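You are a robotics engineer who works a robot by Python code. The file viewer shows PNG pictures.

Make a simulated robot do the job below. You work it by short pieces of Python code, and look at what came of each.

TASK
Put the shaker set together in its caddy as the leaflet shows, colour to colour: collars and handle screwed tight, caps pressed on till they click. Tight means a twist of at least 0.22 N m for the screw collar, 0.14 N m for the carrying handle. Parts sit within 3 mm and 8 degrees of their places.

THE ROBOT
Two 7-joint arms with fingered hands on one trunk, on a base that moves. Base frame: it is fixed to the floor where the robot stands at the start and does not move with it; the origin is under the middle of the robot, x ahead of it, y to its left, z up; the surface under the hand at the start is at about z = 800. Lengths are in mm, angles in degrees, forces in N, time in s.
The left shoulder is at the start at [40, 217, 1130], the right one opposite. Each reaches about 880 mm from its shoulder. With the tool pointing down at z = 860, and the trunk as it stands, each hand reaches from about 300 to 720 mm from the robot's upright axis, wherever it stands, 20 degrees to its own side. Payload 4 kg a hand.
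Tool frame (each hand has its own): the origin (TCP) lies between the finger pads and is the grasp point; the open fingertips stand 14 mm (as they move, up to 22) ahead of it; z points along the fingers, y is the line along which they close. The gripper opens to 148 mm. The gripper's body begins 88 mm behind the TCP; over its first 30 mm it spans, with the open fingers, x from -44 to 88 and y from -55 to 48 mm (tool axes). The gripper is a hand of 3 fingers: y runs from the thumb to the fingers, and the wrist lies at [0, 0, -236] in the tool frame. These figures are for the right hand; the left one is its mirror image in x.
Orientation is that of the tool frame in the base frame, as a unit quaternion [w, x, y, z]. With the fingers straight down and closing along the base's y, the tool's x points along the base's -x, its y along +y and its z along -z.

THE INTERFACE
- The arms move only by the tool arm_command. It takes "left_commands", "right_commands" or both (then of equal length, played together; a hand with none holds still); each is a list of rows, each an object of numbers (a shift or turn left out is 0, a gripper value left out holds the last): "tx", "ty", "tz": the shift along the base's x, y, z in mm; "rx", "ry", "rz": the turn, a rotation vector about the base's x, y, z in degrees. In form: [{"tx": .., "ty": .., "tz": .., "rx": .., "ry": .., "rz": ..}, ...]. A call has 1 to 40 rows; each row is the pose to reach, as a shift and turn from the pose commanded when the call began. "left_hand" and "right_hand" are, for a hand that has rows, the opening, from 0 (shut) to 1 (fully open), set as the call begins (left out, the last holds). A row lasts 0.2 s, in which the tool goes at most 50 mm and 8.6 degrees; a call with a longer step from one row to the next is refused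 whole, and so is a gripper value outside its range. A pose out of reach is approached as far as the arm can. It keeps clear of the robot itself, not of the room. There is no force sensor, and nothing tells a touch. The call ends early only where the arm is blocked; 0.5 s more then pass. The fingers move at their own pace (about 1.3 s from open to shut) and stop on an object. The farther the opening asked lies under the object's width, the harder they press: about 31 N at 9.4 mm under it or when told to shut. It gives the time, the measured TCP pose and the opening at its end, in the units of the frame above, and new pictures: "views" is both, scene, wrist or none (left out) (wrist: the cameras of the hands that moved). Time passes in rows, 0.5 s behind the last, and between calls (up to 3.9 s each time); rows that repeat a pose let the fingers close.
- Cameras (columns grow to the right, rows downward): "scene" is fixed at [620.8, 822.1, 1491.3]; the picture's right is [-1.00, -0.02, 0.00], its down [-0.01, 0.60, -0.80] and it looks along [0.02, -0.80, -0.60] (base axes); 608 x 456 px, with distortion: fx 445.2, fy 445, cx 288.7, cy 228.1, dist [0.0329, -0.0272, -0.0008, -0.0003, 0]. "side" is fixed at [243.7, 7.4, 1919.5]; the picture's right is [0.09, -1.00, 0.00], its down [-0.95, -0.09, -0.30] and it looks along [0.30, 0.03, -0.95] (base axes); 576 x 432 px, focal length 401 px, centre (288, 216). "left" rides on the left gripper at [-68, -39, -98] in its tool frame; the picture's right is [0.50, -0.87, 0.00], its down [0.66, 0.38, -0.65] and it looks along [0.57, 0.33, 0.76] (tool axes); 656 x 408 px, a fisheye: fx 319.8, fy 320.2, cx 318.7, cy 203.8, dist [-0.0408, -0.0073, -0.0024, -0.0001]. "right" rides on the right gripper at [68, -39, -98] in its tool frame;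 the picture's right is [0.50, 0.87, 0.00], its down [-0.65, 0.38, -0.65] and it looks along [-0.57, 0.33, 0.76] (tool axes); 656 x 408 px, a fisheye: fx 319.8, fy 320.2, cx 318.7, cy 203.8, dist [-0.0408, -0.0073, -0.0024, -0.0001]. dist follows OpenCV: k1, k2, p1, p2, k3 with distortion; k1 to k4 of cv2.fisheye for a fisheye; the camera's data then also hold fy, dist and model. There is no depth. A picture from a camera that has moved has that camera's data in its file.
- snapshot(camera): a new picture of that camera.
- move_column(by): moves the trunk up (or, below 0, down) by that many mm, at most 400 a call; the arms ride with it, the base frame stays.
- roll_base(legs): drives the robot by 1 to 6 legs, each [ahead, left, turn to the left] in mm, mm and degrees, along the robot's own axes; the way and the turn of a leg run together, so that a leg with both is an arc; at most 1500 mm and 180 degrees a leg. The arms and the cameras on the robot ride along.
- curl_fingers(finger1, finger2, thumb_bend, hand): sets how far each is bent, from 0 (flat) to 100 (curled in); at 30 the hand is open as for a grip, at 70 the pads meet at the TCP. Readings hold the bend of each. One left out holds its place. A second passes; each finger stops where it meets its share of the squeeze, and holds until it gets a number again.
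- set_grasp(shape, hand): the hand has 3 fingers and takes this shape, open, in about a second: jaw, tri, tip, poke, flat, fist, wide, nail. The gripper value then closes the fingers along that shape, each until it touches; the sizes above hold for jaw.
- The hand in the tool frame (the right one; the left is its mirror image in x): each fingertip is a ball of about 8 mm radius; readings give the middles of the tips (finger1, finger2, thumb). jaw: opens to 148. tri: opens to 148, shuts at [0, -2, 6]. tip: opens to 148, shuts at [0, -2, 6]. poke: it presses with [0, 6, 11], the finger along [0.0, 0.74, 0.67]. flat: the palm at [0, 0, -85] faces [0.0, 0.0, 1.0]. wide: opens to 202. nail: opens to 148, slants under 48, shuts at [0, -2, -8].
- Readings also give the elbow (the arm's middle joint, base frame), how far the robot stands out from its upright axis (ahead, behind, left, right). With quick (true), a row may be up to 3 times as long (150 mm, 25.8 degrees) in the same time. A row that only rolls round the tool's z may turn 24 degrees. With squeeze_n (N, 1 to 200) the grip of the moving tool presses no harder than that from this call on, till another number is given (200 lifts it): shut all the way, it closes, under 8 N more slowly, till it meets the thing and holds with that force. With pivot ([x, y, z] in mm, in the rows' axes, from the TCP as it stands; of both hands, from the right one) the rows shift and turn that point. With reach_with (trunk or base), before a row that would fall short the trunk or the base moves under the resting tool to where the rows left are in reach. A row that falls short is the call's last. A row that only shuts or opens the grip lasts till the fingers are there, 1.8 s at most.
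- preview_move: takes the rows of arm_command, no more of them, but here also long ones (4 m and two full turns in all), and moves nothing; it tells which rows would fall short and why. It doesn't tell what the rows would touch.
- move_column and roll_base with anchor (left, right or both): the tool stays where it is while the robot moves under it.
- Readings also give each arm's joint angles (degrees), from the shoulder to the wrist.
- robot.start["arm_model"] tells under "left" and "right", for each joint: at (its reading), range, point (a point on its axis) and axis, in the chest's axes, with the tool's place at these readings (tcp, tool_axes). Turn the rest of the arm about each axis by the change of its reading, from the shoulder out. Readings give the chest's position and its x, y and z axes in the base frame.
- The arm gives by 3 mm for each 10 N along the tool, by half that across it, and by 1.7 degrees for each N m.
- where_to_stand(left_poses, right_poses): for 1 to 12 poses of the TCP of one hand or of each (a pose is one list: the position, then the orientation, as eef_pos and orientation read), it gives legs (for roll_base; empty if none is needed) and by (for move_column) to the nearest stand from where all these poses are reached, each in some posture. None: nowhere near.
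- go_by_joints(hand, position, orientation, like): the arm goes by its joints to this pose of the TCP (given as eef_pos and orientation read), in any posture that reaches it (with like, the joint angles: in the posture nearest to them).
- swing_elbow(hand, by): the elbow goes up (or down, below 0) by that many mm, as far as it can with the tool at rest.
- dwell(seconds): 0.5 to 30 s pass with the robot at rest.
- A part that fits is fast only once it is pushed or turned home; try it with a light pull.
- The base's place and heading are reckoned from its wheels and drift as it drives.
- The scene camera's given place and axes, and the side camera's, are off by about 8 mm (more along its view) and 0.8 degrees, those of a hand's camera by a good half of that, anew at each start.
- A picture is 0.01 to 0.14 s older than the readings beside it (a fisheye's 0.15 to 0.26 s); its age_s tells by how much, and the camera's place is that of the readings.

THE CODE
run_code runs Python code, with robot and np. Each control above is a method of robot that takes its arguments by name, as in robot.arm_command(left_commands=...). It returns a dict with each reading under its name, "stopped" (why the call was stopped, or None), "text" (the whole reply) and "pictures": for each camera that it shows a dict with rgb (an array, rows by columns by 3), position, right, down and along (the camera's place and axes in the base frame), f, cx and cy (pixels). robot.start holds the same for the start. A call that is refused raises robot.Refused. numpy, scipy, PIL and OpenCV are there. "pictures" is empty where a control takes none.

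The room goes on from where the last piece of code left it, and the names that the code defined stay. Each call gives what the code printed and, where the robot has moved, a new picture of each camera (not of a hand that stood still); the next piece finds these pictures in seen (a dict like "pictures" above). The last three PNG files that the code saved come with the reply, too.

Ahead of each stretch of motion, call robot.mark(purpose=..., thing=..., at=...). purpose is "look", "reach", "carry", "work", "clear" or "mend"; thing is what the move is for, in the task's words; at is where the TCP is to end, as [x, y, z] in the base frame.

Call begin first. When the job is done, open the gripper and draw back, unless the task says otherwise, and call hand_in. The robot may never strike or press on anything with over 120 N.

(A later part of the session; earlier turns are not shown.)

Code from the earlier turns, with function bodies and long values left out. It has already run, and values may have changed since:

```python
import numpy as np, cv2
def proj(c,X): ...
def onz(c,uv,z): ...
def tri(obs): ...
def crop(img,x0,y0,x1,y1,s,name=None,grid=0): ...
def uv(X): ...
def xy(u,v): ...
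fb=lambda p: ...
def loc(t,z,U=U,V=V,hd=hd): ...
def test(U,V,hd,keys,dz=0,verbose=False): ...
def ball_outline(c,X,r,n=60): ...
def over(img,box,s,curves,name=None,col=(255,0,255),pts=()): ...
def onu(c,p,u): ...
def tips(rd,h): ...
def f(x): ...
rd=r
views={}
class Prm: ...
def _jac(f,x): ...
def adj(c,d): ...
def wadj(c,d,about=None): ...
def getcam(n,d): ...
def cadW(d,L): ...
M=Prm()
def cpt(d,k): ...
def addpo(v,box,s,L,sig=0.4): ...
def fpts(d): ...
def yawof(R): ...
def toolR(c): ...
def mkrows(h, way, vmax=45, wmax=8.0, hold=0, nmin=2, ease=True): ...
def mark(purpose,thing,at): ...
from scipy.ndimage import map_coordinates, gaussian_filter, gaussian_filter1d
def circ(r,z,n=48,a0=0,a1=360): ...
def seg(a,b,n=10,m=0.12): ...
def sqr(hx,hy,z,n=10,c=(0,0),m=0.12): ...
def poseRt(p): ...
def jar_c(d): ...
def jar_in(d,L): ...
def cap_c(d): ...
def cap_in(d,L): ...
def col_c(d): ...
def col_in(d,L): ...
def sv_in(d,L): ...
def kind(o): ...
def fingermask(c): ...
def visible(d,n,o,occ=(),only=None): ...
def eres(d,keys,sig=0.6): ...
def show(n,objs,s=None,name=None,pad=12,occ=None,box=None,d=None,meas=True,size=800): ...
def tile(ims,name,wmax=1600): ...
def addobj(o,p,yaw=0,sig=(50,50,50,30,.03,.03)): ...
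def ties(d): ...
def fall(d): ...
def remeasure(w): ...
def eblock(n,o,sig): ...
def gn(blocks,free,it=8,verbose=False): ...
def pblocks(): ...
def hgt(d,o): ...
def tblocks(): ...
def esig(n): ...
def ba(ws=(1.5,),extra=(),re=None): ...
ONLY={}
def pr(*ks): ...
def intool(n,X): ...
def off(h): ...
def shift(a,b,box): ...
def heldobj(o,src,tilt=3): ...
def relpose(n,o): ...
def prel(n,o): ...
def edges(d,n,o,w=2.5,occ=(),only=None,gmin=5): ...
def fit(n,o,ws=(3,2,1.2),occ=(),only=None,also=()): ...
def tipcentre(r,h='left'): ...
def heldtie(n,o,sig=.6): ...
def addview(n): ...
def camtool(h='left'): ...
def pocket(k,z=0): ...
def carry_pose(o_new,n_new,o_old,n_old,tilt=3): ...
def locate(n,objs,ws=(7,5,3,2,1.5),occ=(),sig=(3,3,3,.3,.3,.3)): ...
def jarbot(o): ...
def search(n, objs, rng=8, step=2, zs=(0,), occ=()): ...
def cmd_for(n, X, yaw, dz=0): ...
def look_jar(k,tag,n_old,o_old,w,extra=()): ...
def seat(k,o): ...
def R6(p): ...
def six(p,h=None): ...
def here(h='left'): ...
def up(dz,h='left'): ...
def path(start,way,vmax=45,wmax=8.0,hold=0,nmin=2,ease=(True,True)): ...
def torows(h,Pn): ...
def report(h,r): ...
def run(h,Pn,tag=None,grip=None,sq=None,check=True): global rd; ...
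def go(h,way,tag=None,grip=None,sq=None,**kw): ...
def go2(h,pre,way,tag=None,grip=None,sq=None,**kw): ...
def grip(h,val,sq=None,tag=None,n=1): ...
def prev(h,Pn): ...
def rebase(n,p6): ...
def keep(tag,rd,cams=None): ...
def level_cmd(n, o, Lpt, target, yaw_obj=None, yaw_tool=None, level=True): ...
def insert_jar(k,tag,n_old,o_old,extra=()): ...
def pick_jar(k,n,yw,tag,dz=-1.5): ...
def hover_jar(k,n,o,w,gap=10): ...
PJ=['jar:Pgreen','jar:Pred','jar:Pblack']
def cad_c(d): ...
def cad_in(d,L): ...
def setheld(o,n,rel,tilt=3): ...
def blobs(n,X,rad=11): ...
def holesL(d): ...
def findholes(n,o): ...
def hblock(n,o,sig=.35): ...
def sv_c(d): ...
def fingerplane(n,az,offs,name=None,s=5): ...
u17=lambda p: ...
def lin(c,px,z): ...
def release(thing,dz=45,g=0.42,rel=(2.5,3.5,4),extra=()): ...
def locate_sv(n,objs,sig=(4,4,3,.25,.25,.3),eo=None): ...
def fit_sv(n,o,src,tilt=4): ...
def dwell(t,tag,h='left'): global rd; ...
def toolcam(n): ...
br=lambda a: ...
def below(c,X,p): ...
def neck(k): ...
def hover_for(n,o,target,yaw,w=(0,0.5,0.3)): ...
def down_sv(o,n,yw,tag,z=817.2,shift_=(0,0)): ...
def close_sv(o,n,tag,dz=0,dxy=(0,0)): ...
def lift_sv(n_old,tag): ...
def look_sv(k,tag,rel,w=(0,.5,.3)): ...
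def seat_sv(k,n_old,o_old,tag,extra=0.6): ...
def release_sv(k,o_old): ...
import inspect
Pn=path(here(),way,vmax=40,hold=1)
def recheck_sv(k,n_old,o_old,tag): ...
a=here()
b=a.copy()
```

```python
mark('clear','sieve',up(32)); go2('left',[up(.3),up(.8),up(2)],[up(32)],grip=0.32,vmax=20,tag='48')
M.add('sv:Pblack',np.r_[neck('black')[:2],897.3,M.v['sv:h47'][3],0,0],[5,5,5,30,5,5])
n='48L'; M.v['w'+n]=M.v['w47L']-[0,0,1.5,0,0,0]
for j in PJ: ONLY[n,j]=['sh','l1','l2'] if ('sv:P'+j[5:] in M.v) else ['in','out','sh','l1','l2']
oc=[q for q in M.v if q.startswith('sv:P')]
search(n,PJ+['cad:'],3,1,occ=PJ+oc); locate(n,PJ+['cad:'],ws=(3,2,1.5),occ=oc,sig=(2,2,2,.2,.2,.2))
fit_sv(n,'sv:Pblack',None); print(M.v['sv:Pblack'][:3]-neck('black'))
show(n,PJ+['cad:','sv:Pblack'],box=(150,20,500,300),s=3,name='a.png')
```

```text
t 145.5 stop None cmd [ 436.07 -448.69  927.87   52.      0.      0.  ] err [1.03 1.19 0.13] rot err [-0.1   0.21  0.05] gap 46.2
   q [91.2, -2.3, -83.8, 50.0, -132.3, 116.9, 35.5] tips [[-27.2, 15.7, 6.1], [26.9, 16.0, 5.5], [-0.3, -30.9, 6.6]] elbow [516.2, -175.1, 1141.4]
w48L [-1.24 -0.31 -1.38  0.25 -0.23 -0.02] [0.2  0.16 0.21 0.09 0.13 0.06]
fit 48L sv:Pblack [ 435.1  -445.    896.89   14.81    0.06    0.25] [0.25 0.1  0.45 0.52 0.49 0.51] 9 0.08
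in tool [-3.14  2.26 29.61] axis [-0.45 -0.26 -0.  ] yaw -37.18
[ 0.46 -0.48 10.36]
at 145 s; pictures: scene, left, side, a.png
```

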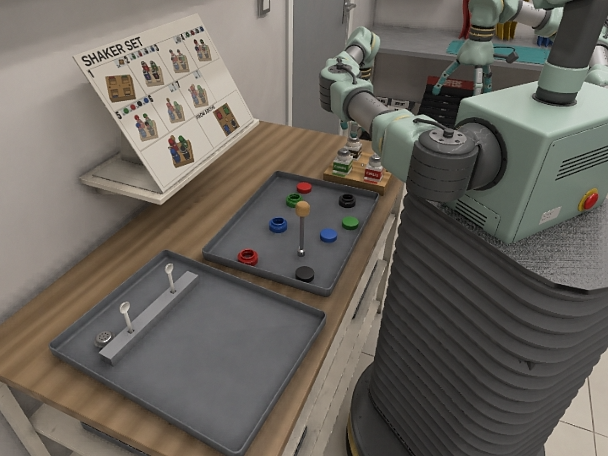

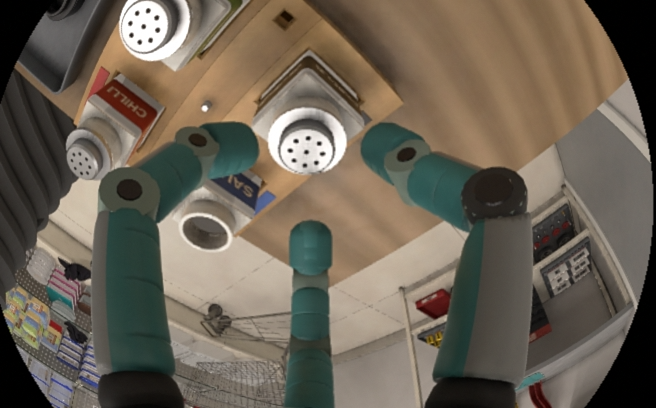

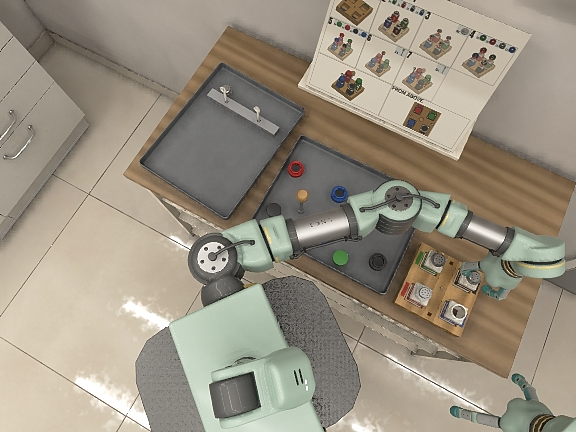

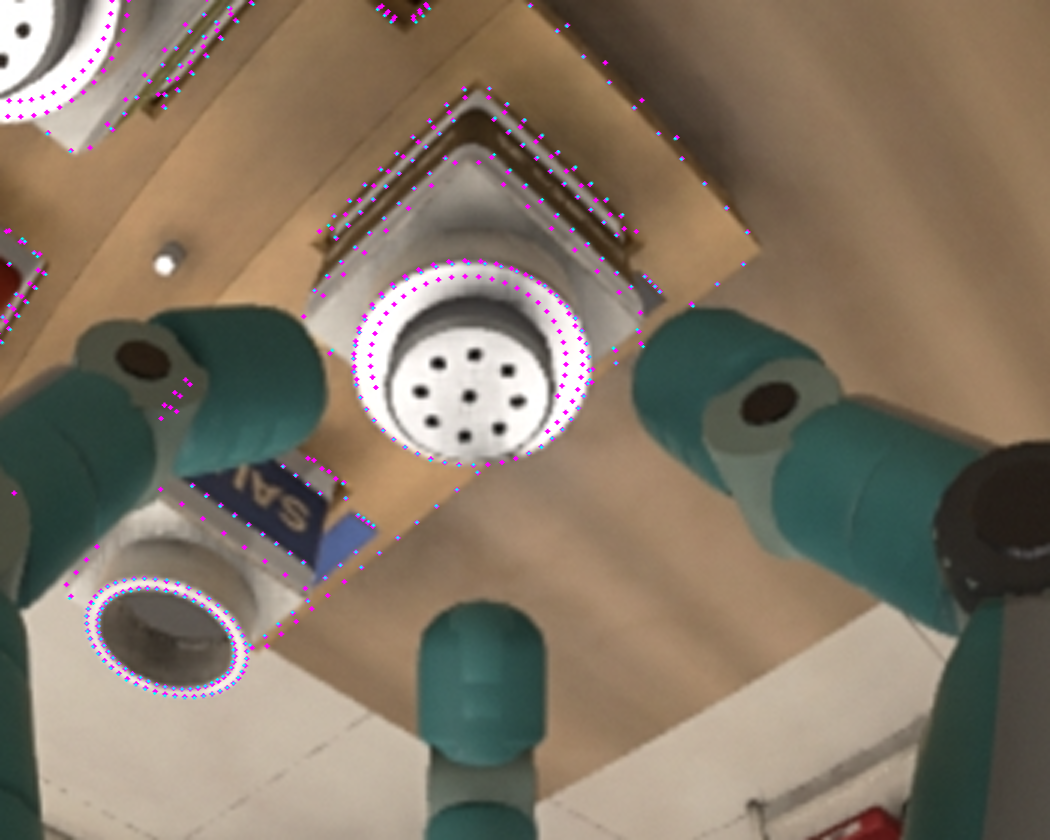

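```python
s4=M.v['sv:4'][:2]; nr=np.array([np.cos(np.radians(152.6)),np.sin(np.radians(152.6))])
g4=s4-7.5*nr; print(g4,uv(g4))
way=[(*xy(600,-170),950,53),(*xy(640,-40),957,55),(*xy(672,230),965,58),(*xy(700,470),955,61),(g4[0]-6,g4[1]-4,935,62.6),(*g4,905,62.6),(*g4,858,62.6)]
Pn=path(here(),way,vmax=45,hold=1)
for p in Pn: print(p[:4].round(0),np.round(uv(p[:2])),[round(np.hypot(*(p[:2]-M.v[s][:2]))) for s in('sp1','sp2')])
print(prev('left',Pn), prev('left',np.vstack([Pn,[six((*g4,817,62.6))]])))
```

```text
[977.5  266.99] [798.75 623.53]
[ 447. -436.  934.   52.] [ 581. -230.] [844, 725]
[ 474. -405.  946.   53.] [ 593. -191.] [802, 684]
[ 502. -372.  952.   53.] [ 607. -150.] [760, 641]
[ 530. -340.  954.   54.] [ 620. -109.] [717, 598]
[ 558. -306.  956.   55.] [633. -67.] [674, 555]
[ 584. -271.  958.   55.] [643. -25.] [630, 511]
[ 607. -234.  959.   56.] [650.  18.] [587, 468]
[ 628. -197.  961.   56.] [656.  61.] [544, 425]
[ 649. -159.  963.   57.] [660. 104.] [500, 382]
[ 669. -120.  964.   57.] [664. 147.] [457, 338]
[690. -82. 965.  58.] [668. 191.] [414, 295]
[711. -44. 965.  58.] [672. 234.] [371, 252]
[731.  -5. 964.  59.] [676. 277.] [328, 210]
[749.  34. 963.  59.] [678. 320.] [285, 168]
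[768.  73. 961.  60.] [681. 364.] [242, 127]
[789. 111. 959.  60.] [685. 407.] [200, 87]
[813. 147. 956.  61.] [694. 449.] [157, 51]
[843. 178. 954.  61.] [709. 490.] [114, 30]
[877. 205. 951.  62.] [730. 527.] [71, 50]
[914. 228. 948.  62.] [755. 563.] [35, 87]
[951. 250. 943.  62.] [780. 598.] [34, 128]
[976. 266. 919.  63.] [798. 622.] [58, 157]
[977. 267. 875.  63.] [799. 624.] [59, 159]
[977. 267. 858.  63.] [799. 624.] [59, 159]
[977. 267. 858.  63.] [799. 624.] [59, 159]
every row is in reach every row is in reach
at 145 s; pictures: scene, side
```

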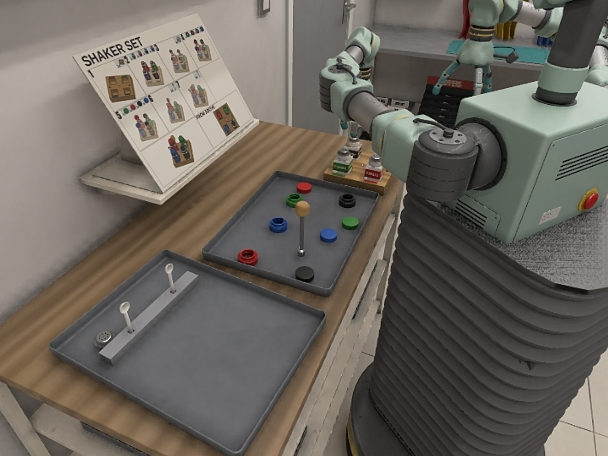

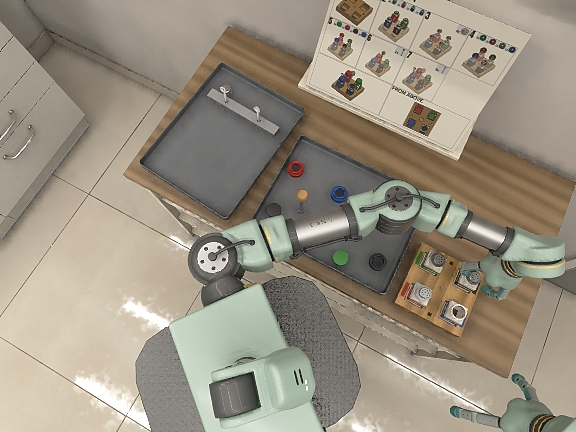

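```python
way[-1]=(*g4,864,62.6); mark('reach','sieve',(*g4,817.5))
go('left',way,tag='49',vmax=45,hold=1)
n='49L'; search(n,['sv:4'],6,1); locate_sv(n,['sv:4']); prel(n,'sv:4')
im=views[n]['rgb']; crop(im,0,0,656,408,2,'a.png')
```

```text
t 151.9 stop None cmd [977.5  266.99 864.    62.6    0.     0.  ] err [1.4  0.51 1.6 ] rot err [-0.1  -0.06 -0.08] gap 46.2
   q [73.9, 91.3, -81.4, 48.5, -116.1, 101.7, -41.5] tips [[-27.2, 15.7, 6.1], [26.9, 16.0, 5.5], [-0.3, -30.9, 6.6]] elbow [705.4, 322.8, 1128.6]
w49L [ 0.73 -0.79 -0.38 -0.02 -0.1   0.05] [0.3  0.23 0.51 0.23 0.23 0.27]
[np.float64(0.08)]
in tool [-0.34  8.59 44.85] axis [-0.04 -0.1  -0.  ] yaw -69.59
at 152 s; pictures: scene, left, side, a.png
```

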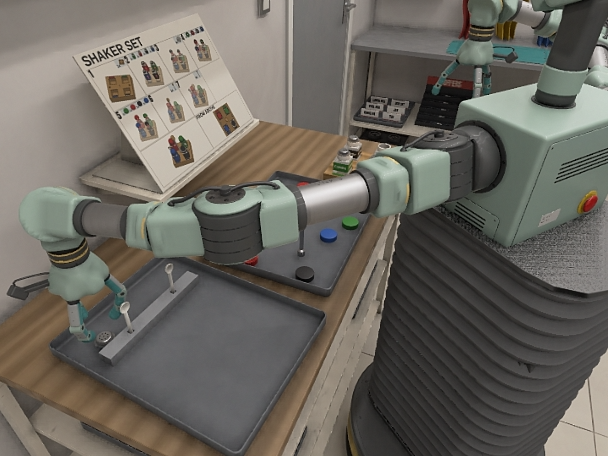

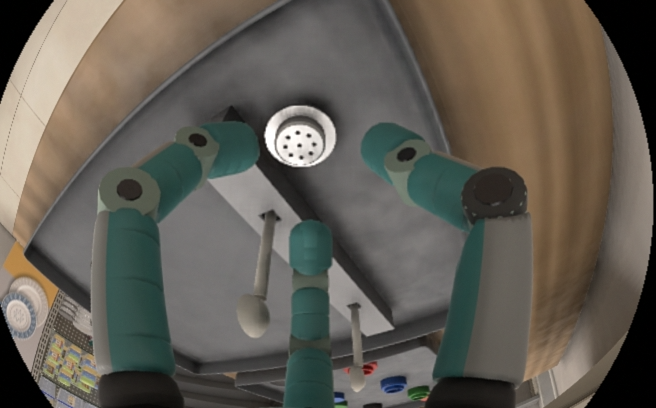

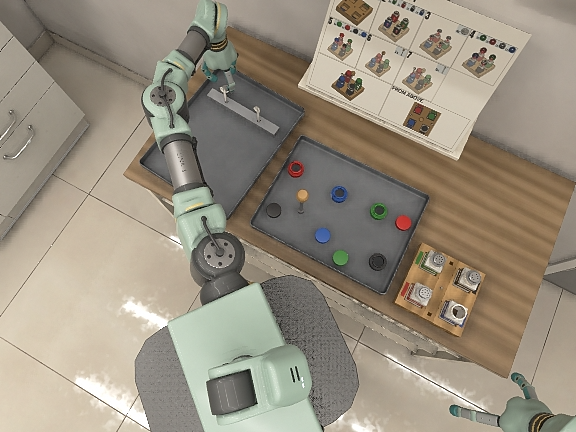

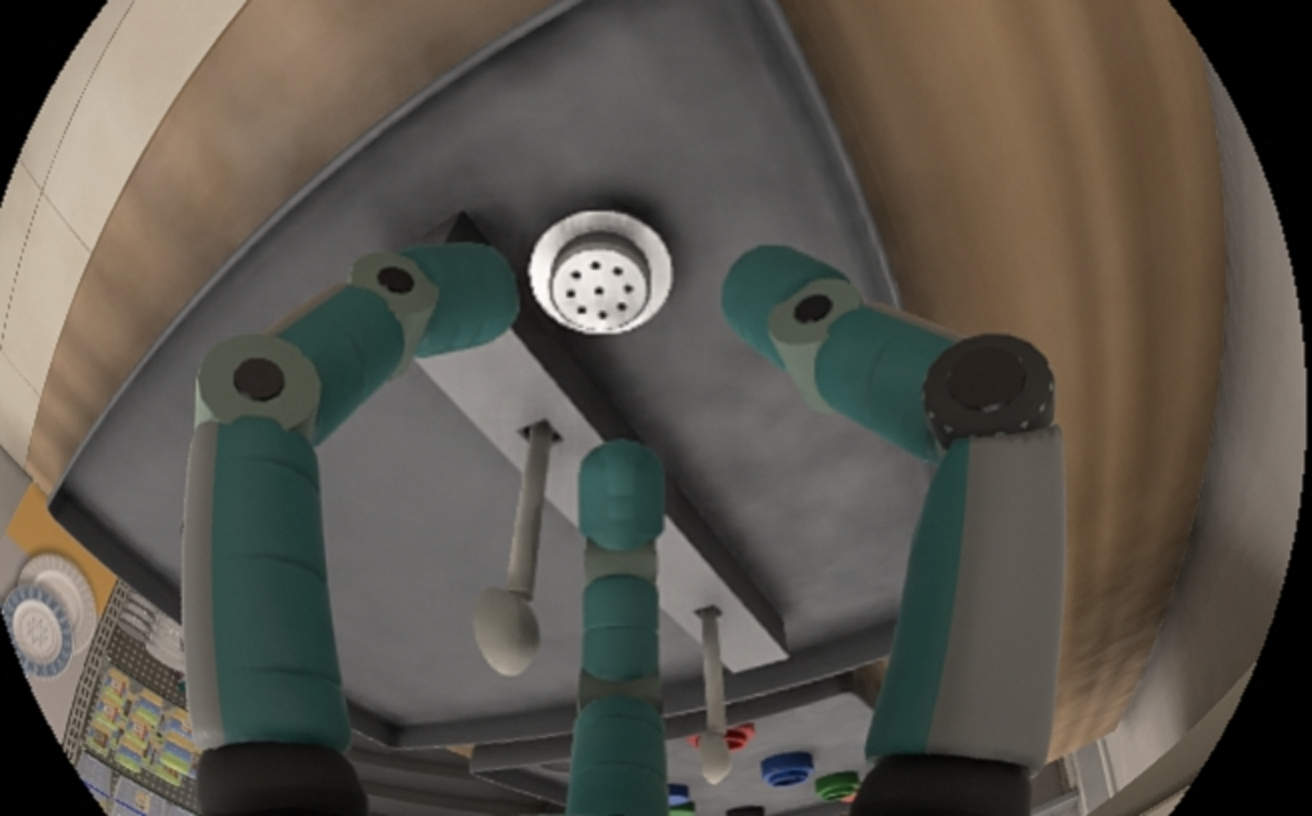

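```python
c=getcam('49L',M.v); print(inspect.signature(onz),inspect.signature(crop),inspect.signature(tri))
g=gaussian_filter(views['49L']['rgb'].astype(float).mean(2),.6)
pts=[]
for y in list(range(170,218,6))+list(range(262,326,8)):
    x0=255+(y-165)*0.835; xs=np.arange(x0-8,x0+8,.1); prf=map_coordinates(g,[np.full_like(xs,y),xs],order=1); d=np.gradient(gaussian_filter1d(prf,4)); x=xs[np.argmin(d)]
    X=onz(c,(x,y),822); pts.append(X); print(round(x,1),y,np.round(X,1),round(float((X[:2]-M.v['sv:4'][:2])@nr),1), intool('49L',X-M.v['w49L'][:3]).round(1))
print(proj(c,M.v['sp1']),proj(c,M.v['sp2']))
for p in[(270.5,216.5),(354,306)]: print('hole',onz(c,p,822))
crop(views['49L']['rgb'],220,180,420,400,5,'a.png')
```

```text
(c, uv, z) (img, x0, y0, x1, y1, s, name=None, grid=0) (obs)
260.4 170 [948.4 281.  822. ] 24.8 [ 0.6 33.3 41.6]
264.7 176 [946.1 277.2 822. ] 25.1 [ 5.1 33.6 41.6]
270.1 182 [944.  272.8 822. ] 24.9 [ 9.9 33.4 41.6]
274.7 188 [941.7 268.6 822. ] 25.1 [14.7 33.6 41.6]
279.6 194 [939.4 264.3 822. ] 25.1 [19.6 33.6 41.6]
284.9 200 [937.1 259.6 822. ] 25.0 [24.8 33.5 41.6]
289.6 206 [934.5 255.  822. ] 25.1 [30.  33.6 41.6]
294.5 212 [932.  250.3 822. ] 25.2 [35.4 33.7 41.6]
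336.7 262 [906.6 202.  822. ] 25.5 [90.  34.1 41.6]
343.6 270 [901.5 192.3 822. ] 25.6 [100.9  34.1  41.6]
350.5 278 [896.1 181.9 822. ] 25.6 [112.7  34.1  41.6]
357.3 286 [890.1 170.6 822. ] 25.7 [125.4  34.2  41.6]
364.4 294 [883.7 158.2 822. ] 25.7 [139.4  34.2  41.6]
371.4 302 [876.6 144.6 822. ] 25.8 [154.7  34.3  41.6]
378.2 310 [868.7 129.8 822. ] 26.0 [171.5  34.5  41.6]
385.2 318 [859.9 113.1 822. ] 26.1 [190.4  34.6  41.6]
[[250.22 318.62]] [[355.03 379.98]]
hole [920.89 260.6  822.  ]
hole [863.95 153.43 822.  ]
at 152 s; pictures: a.png
```

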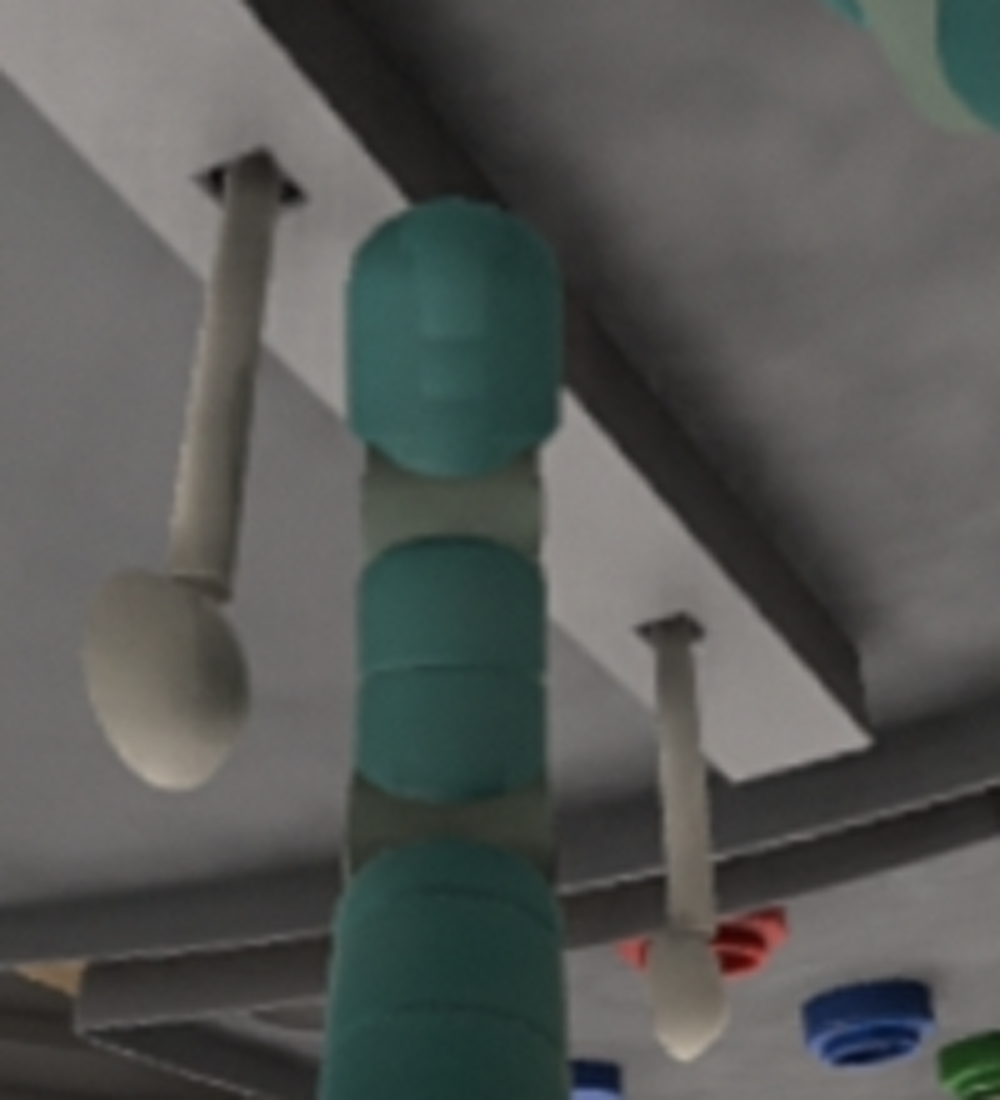

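```python
down_sv('sv:4','49L',62.6,'50',z=817.6,shift_=-6.7*nr)
crop(views['50L']['rgb'],180,80,440,408,3,'a.png')
```

```text
t 153.3 stop None cmd [976.06 268.15 817.6   62.6    0.     0.  ] err [0.24 1.45 1.9 ] rot err [-0.16  0.04  0.17] gap 46.1
   q [67.6, 89.9, -86.9, 47.1, -103.0, 90.3, -38.1] tips [[-27.2, 15.7, 6.1], [26.3, 14.2, 5.4], [-0.3, -30.9, 6.6]] elbow [706.9, 319.5, 1117.4]
w50L [ 0.3  -1.22  1.4  -0.01 -0.01 -0.  ] [0.21 0.12 0.29 0.12 0.12 0.14]
[np.float64(0.14)]
in tool [-0.58  6.52  0.24] axis [ 0.   -0.01 -0.  ] yaw -69.54
at 153 s; pictures: scene, left, side, a.png
```

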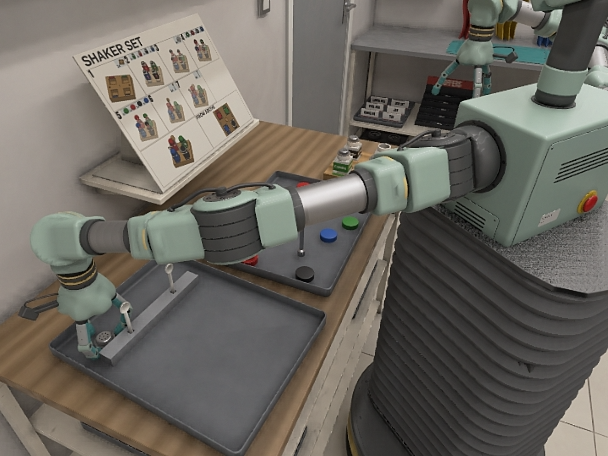

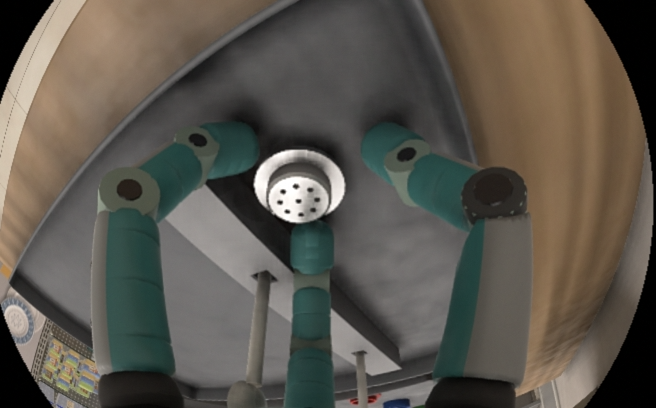

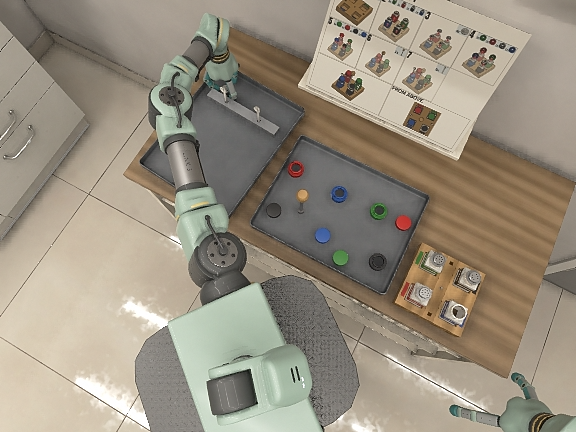

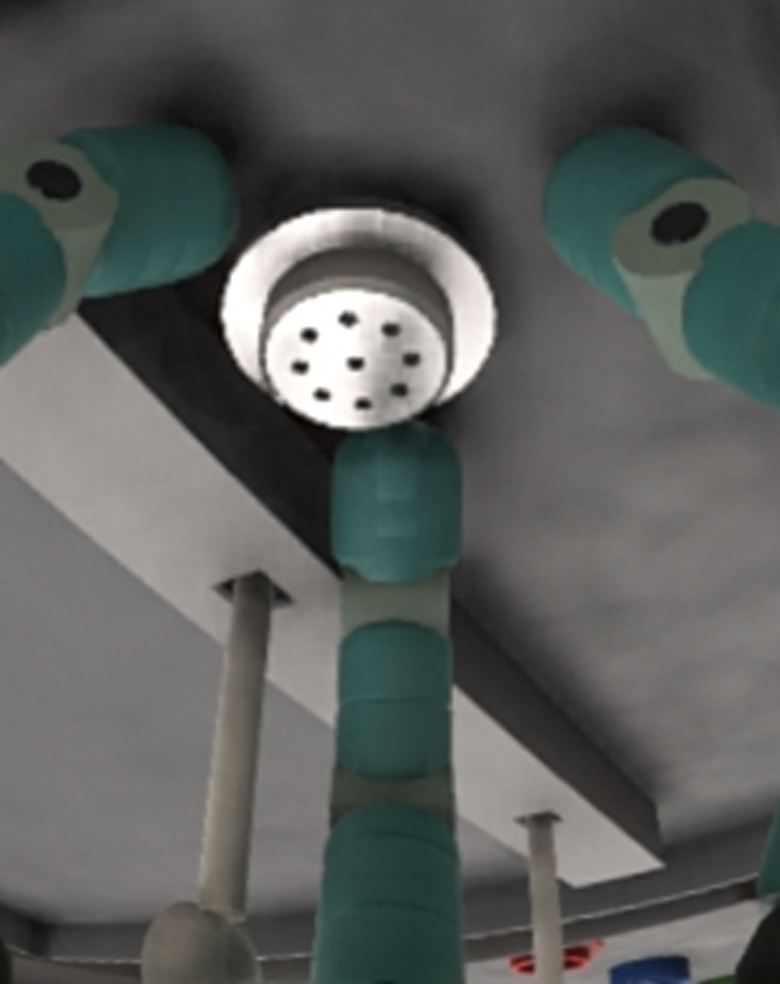

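```python
a=up(-.4); a[:2]-=1.0*nr
run('left',[a]*7,'51',grip=0,sq=3)
M.v['w51L']=M.v['w50L'].copy(); fit_sv('51L','sv:h51','sv:4'); print(tipcentre(rd))
show('51L',['sv:h51'],box=(210,90,420,290),s=4,name='a.png')
```

```text
t 154.7 stop None cmd [976.94 267.69 817.2   62.6    0.     0.  ] err [-0.64  2.41  1.9 ] rot err [-0.16  0.04  0.17] gap 33.1
   q [67.5, 89.7, -86.9, 46.7, -103.0, 90.3, -38.3] tips [[-23.6, 13.9, 5.6], [22.5, 12.9, 5.6], [0.8, -22.8, 6.0]] elbow [704.7, 321.4, 1120.7]
fit 51L sv:h51 [975.1  270.06 819.95 -14.54  -0.02   0.02] [0.3  0.16 0.42 0.48 0.46 0.57] 9 0.12
in tool [-2.2   3.56 -1.35] axis [-0.02 -0.02 -0.  ] yaw -77.14
(array([-0.78,  2.61]), np.float64(25.457316151415306), np.float64(5.733333333333333))
at 155 s; pictures: scene, left, side, a.png
```

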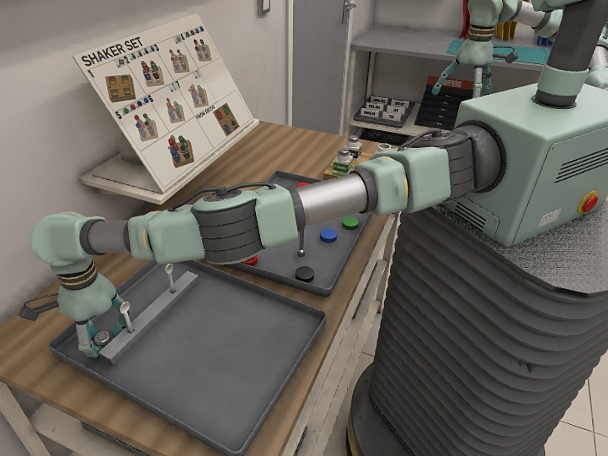

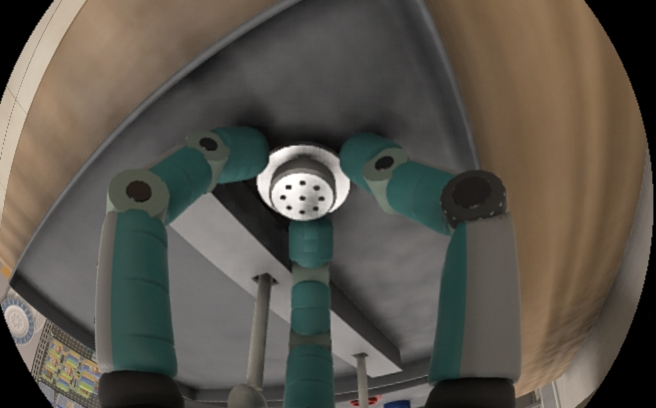

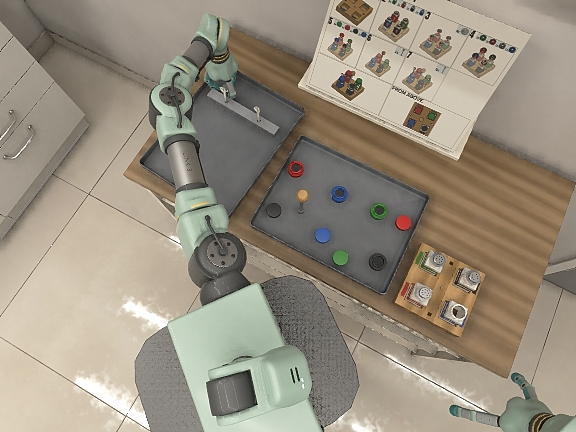

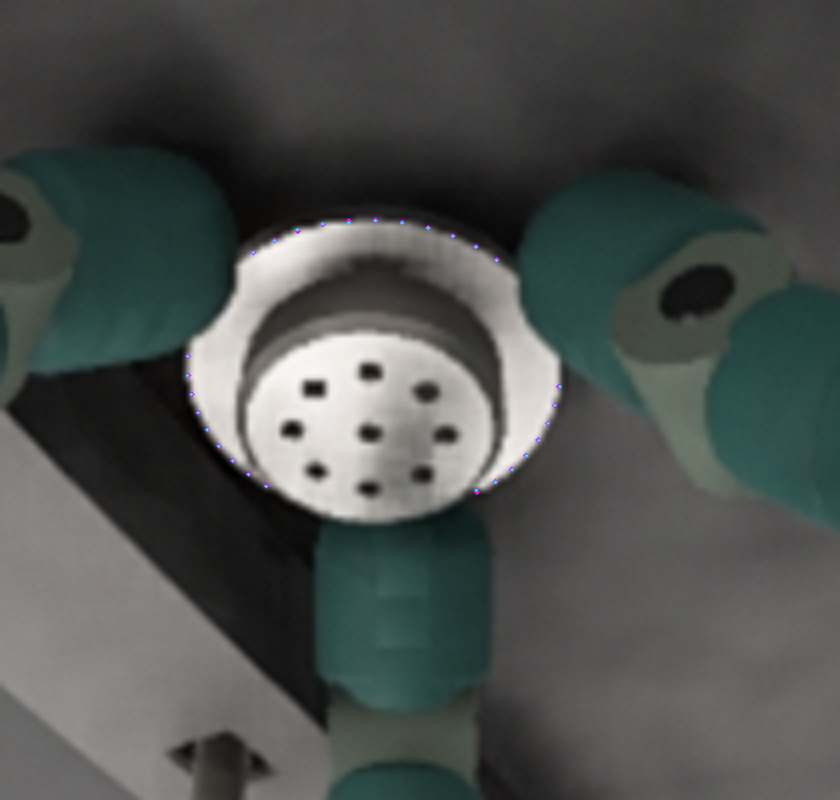

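```python
mark('carry','sieve',neck('blue')+[0,0,11])
lift_sv('51L','52')
```

```text
t 155.9 stop None cmd [976.94 267.69 831.2   62.6    0.     0.  ] err [0.66 1.41 0.5 ] rot err [-0.1  -0.06  0.07] gap 32.7
   q [69.0, 90.5, -85.1, 47.9, -106.5, 93.2, -38.6] tips [[-23.0, 13.3, 5.8], [22.5, 12.9, 5.6], [0.8, -22.8, 6.0]] elbow [705.4, 320.8, 1121.9]
(array([-0.11,  0.1 ], dtype=float32), 0.9757525089375627)
fit 52L sv:h52 [974.75 269.93 831.89 -14.74  -0.24  -0.95] [0.31 0.17 0.43 0.46 0.46 0.56] 9 0.08
in tool [-1.92  3.82 -0.98] axis [ 0.23  0.95 -0.  ] yaw -77.34
(array([-0.34,  2.34]), np.float64(25.166868160838735), np.float64(5.8))
at 156 s; pictures: scene, left, side
```

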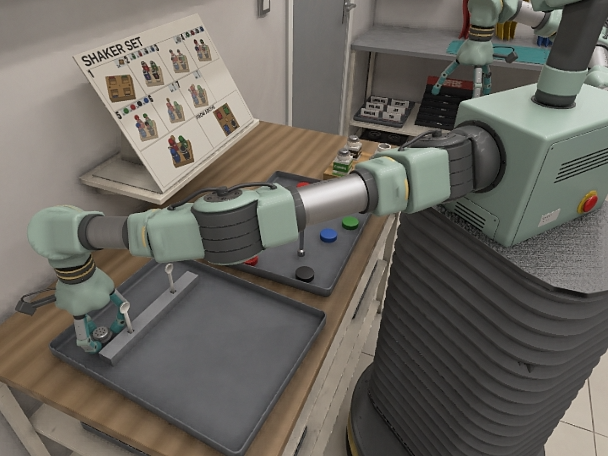

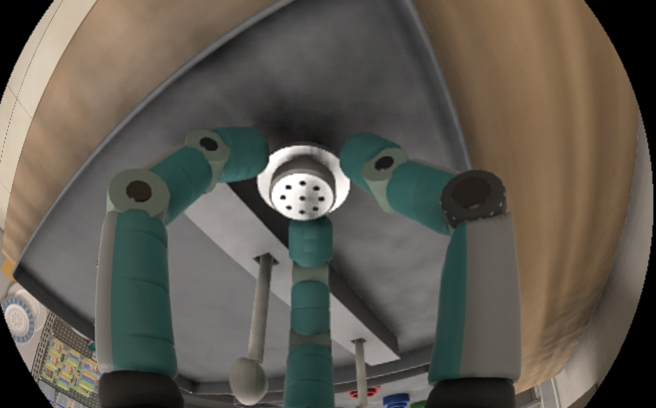

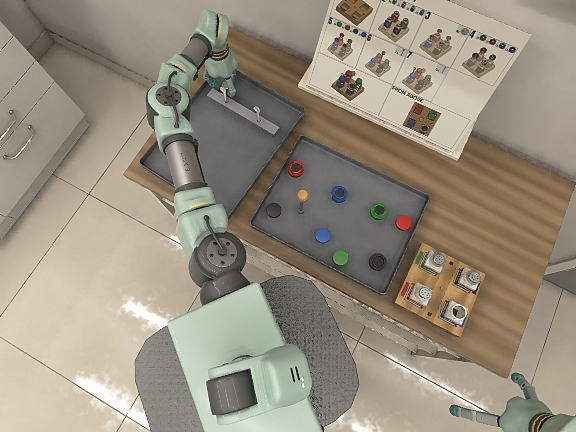

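```python
hv=hover_for('52L','sv:h52',neck('blue')+[.3,.3,26],52,w=(-.8,.3,-.3)); a=here()
way=[(a[0],a[1],890,62.6),(a[0]-4,a[1]-3,932,62.6),(*xy(700,470),957,61),(*xy(672,230),965,58),(*xy(620,-40),957,55),(hv[0]+10,hv[1]+8,935,52),hv]
Pn=path(here(),way,vmax=40,hold=1)
for p in Pn: print(p[:4].round(0),np.round(uv(p[:2])),end=';')
run('left',Pn,'53')
rel=look_sv('blue','53',relpose('52L','sv:h52'))
```

```text
[977. 268. 847.  63.] [798. 624.];[977. 268. 887.  63.] [798. 624.];[974. 266. 926.  63.] [796. 621.];[946. 249. 944.  62.] [777. 595.];[913. 228. 949.  62.] [754. 563.];[880. 206. 953.  62.] [732. 530.];[848. 183. 955.  61.] [712. 496.];[820. 155. 958.  61.] [696. 459.];[797. 123. 960.  60.] [688. 421.];[777.  88. 962.  60.] [683. 381.];[760.  52. 963.  59.] [681. 341.];[742.  17. 964.  59.] [679. 302.];[725. -19. 965.  58.] [676. 262.];[705. -53. 965.  58.] [671. 223.];[685. -88. 965.  57.] [666. 183.];[ 665. -122.  964.   57.] [661. 144.];[ 645. -157.  963.   57.] [656. 105.];[ 624. -190.  962.   56.] [649.  65.];[ 602. -223.  960.   56.] [641.  26.];[ 577. -254.  958.   55.] [631. -12.];[ 549. -283.  957.   55.] [616. -49.];[ 518. -307.  955.   54.] [597. -83.];[ 485. -329.  953.   54.] [ 574. -116.];[ 451. -349.  951.   53.] [ 550. -148.];[ 416. -368.  948.   53.] [ 526. -179.];[ 382. -388.  942.   52.] [ 502. -210.];[ 354. -407.  926.   52.] [ 484. -239.];[ 349. -411.  911.   52.] [ 481. -244.];[ 349. -411.  911.   52.] [ 481. -244.];t 162.8 stop None cmd [ 349.35 -410.58  911.04   52.      0.      0.  ] err [0.85 1.08 0.86] rot err [-0.1  -0.05 -0.05] gap 33.5
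   q [86.4, -3.5, -78.4, 68.2, -141.1, 123.4, 50.3] tips [[-23.0, 13.3, 5.8], [22.5, 12.9, 5.6], [-0.1, -23.2, 6.3]] elbow [506.0, -174.0, 1107.7]
fit 53L sv:h53 [ 347.97 -406.63  911.88   19.68   -1.4    -0.88] [0.32 0.12 0.42 0.5  0.42 0.59] 9 0.14
in tool [-1.87  3.21 -0.54] axis [-0.57  1.56 -0.  ] yaw -32.32
w53L [-1.35  0.14 -0.06  0.07 -0.17  0.02] [0.2  0.21 0.26 0.15 0.16 0.12]
jar:Pblue [ 346.43 -406.71  885.72  -23.1     0.      0.  ] None
jar:Pblue [ 346.43 -406.39  885.71  -23.36    0.01    0.01] [0.12 0.11 0.15 0.37 0.1  0.1 ]
to go [-0.51  1.01 -8.31] tilt [-1.34 -1.05]
at 163 s; pictures: scene, left, side, a.png
```

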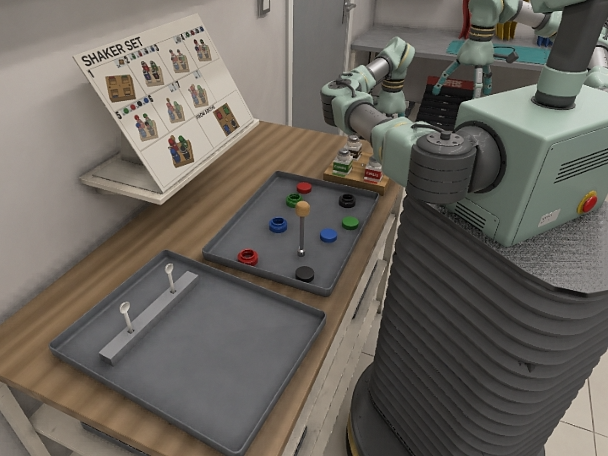

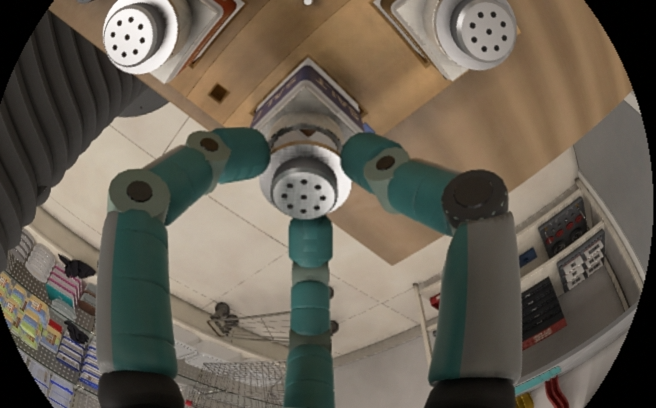

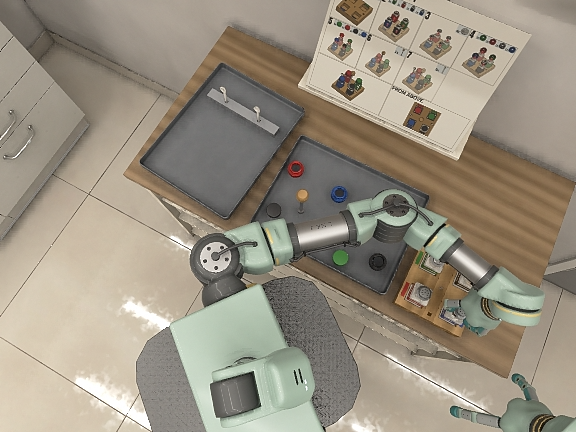

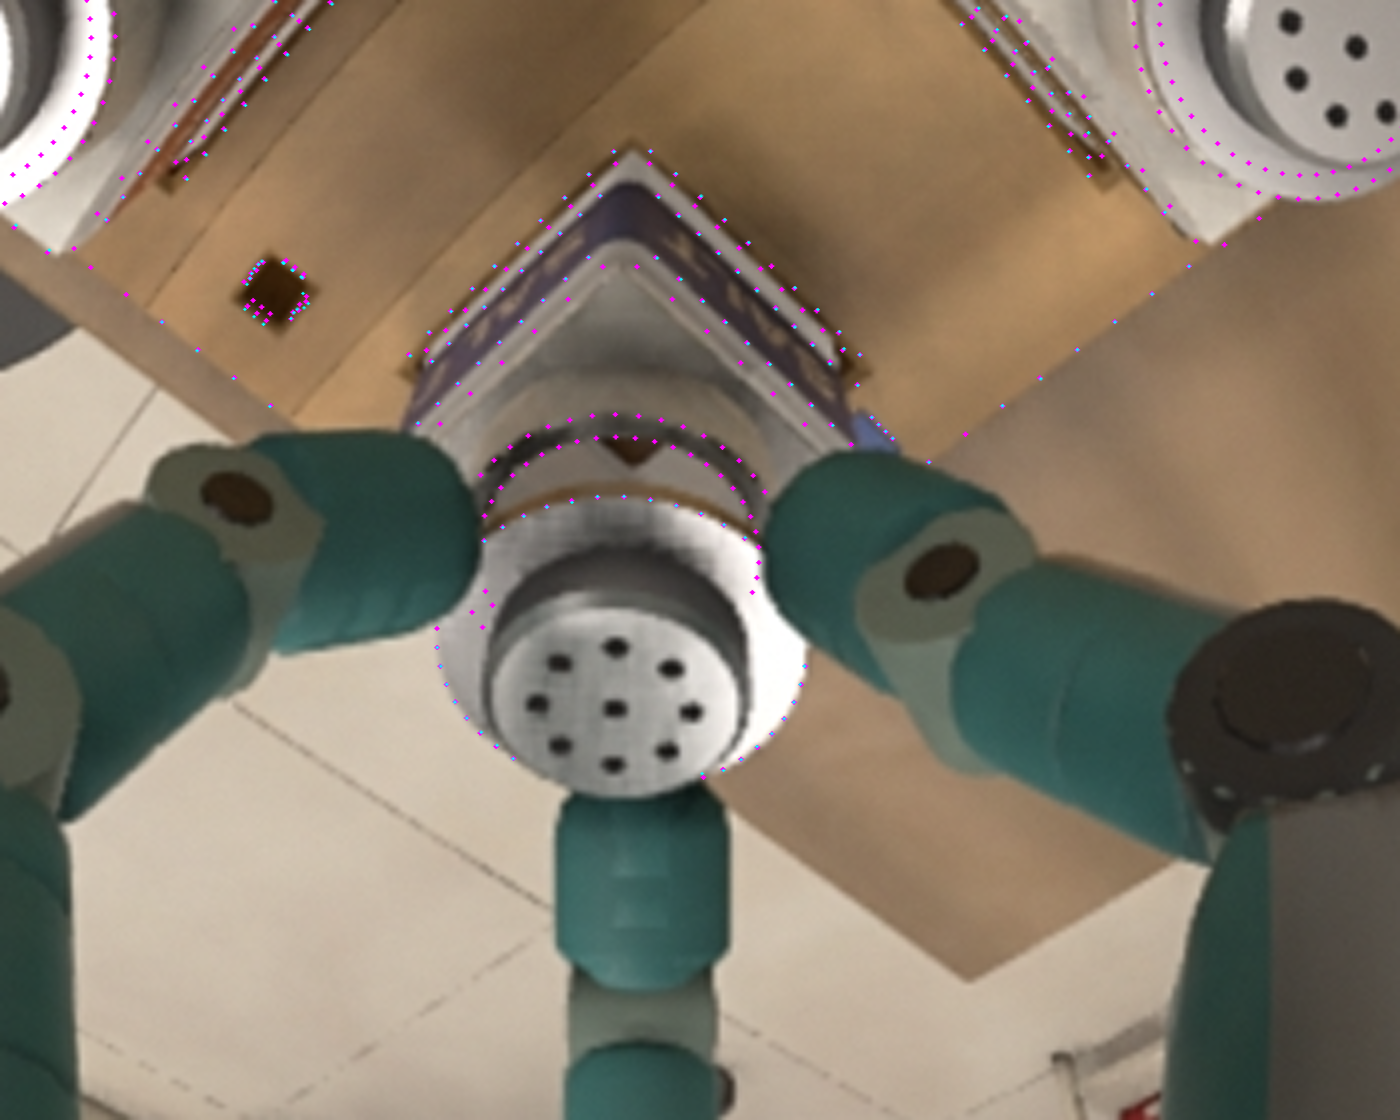

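```python
p2=level_cmd('53L','sv:h53',[0,0,-10.15],neck('blue')+[0,-.3,0],level=False); p1=p2.copy(); p1[2]+=11.5; p2[2]-=.6; print(p1,p2)
go2('left',[p1],[p2],tag='54',vmax=5,hold=1)
e=recheck_sv('blue','53L','sv:h53','54')
```

```text
[ 348.98 -410.04  906.88   52.      0.      0.  ] [ 348.98 -410.04  894.78   52.      0.      0.  ]
t 164.2 stop None cmd [ 348.98 -410.04  894.78   52.      0.      0.  ] err [1.22 1.34 0.42] rot err [-0.1  -0.05 -0.05] gap 34.1
   q [84.7, -3.5, -78.8, 68.5, -141.6, 122.0, 51.0] tips [[-23.8, 13.0, 4.9], [22.3, 12.0, 5.3], [-0.1, -23.2, 6.3]] elbow [508.1, -175.5, 1098.7]
fit 54L sv:h54 [ 346.52 -406.88  896.2    20.3     0.05    0.24] [0.32 0.11 0.41 0.44 0.44 0.6 ] 9 0.06
in tool [-1.71  2.72 -1.49] axis [-0.27 -0.32 -0.  ] yaw -31.72
w54L [-0.33  1.12  1.5   0.02 -0.22 -0.03] [0.17 0.16 0.26 0.15 0.16 0.11]
seated [1.08 0.49 1.89] tilt [0.01 0.2 ]
at 164 s; pictures: scene, left, side, a.png
```

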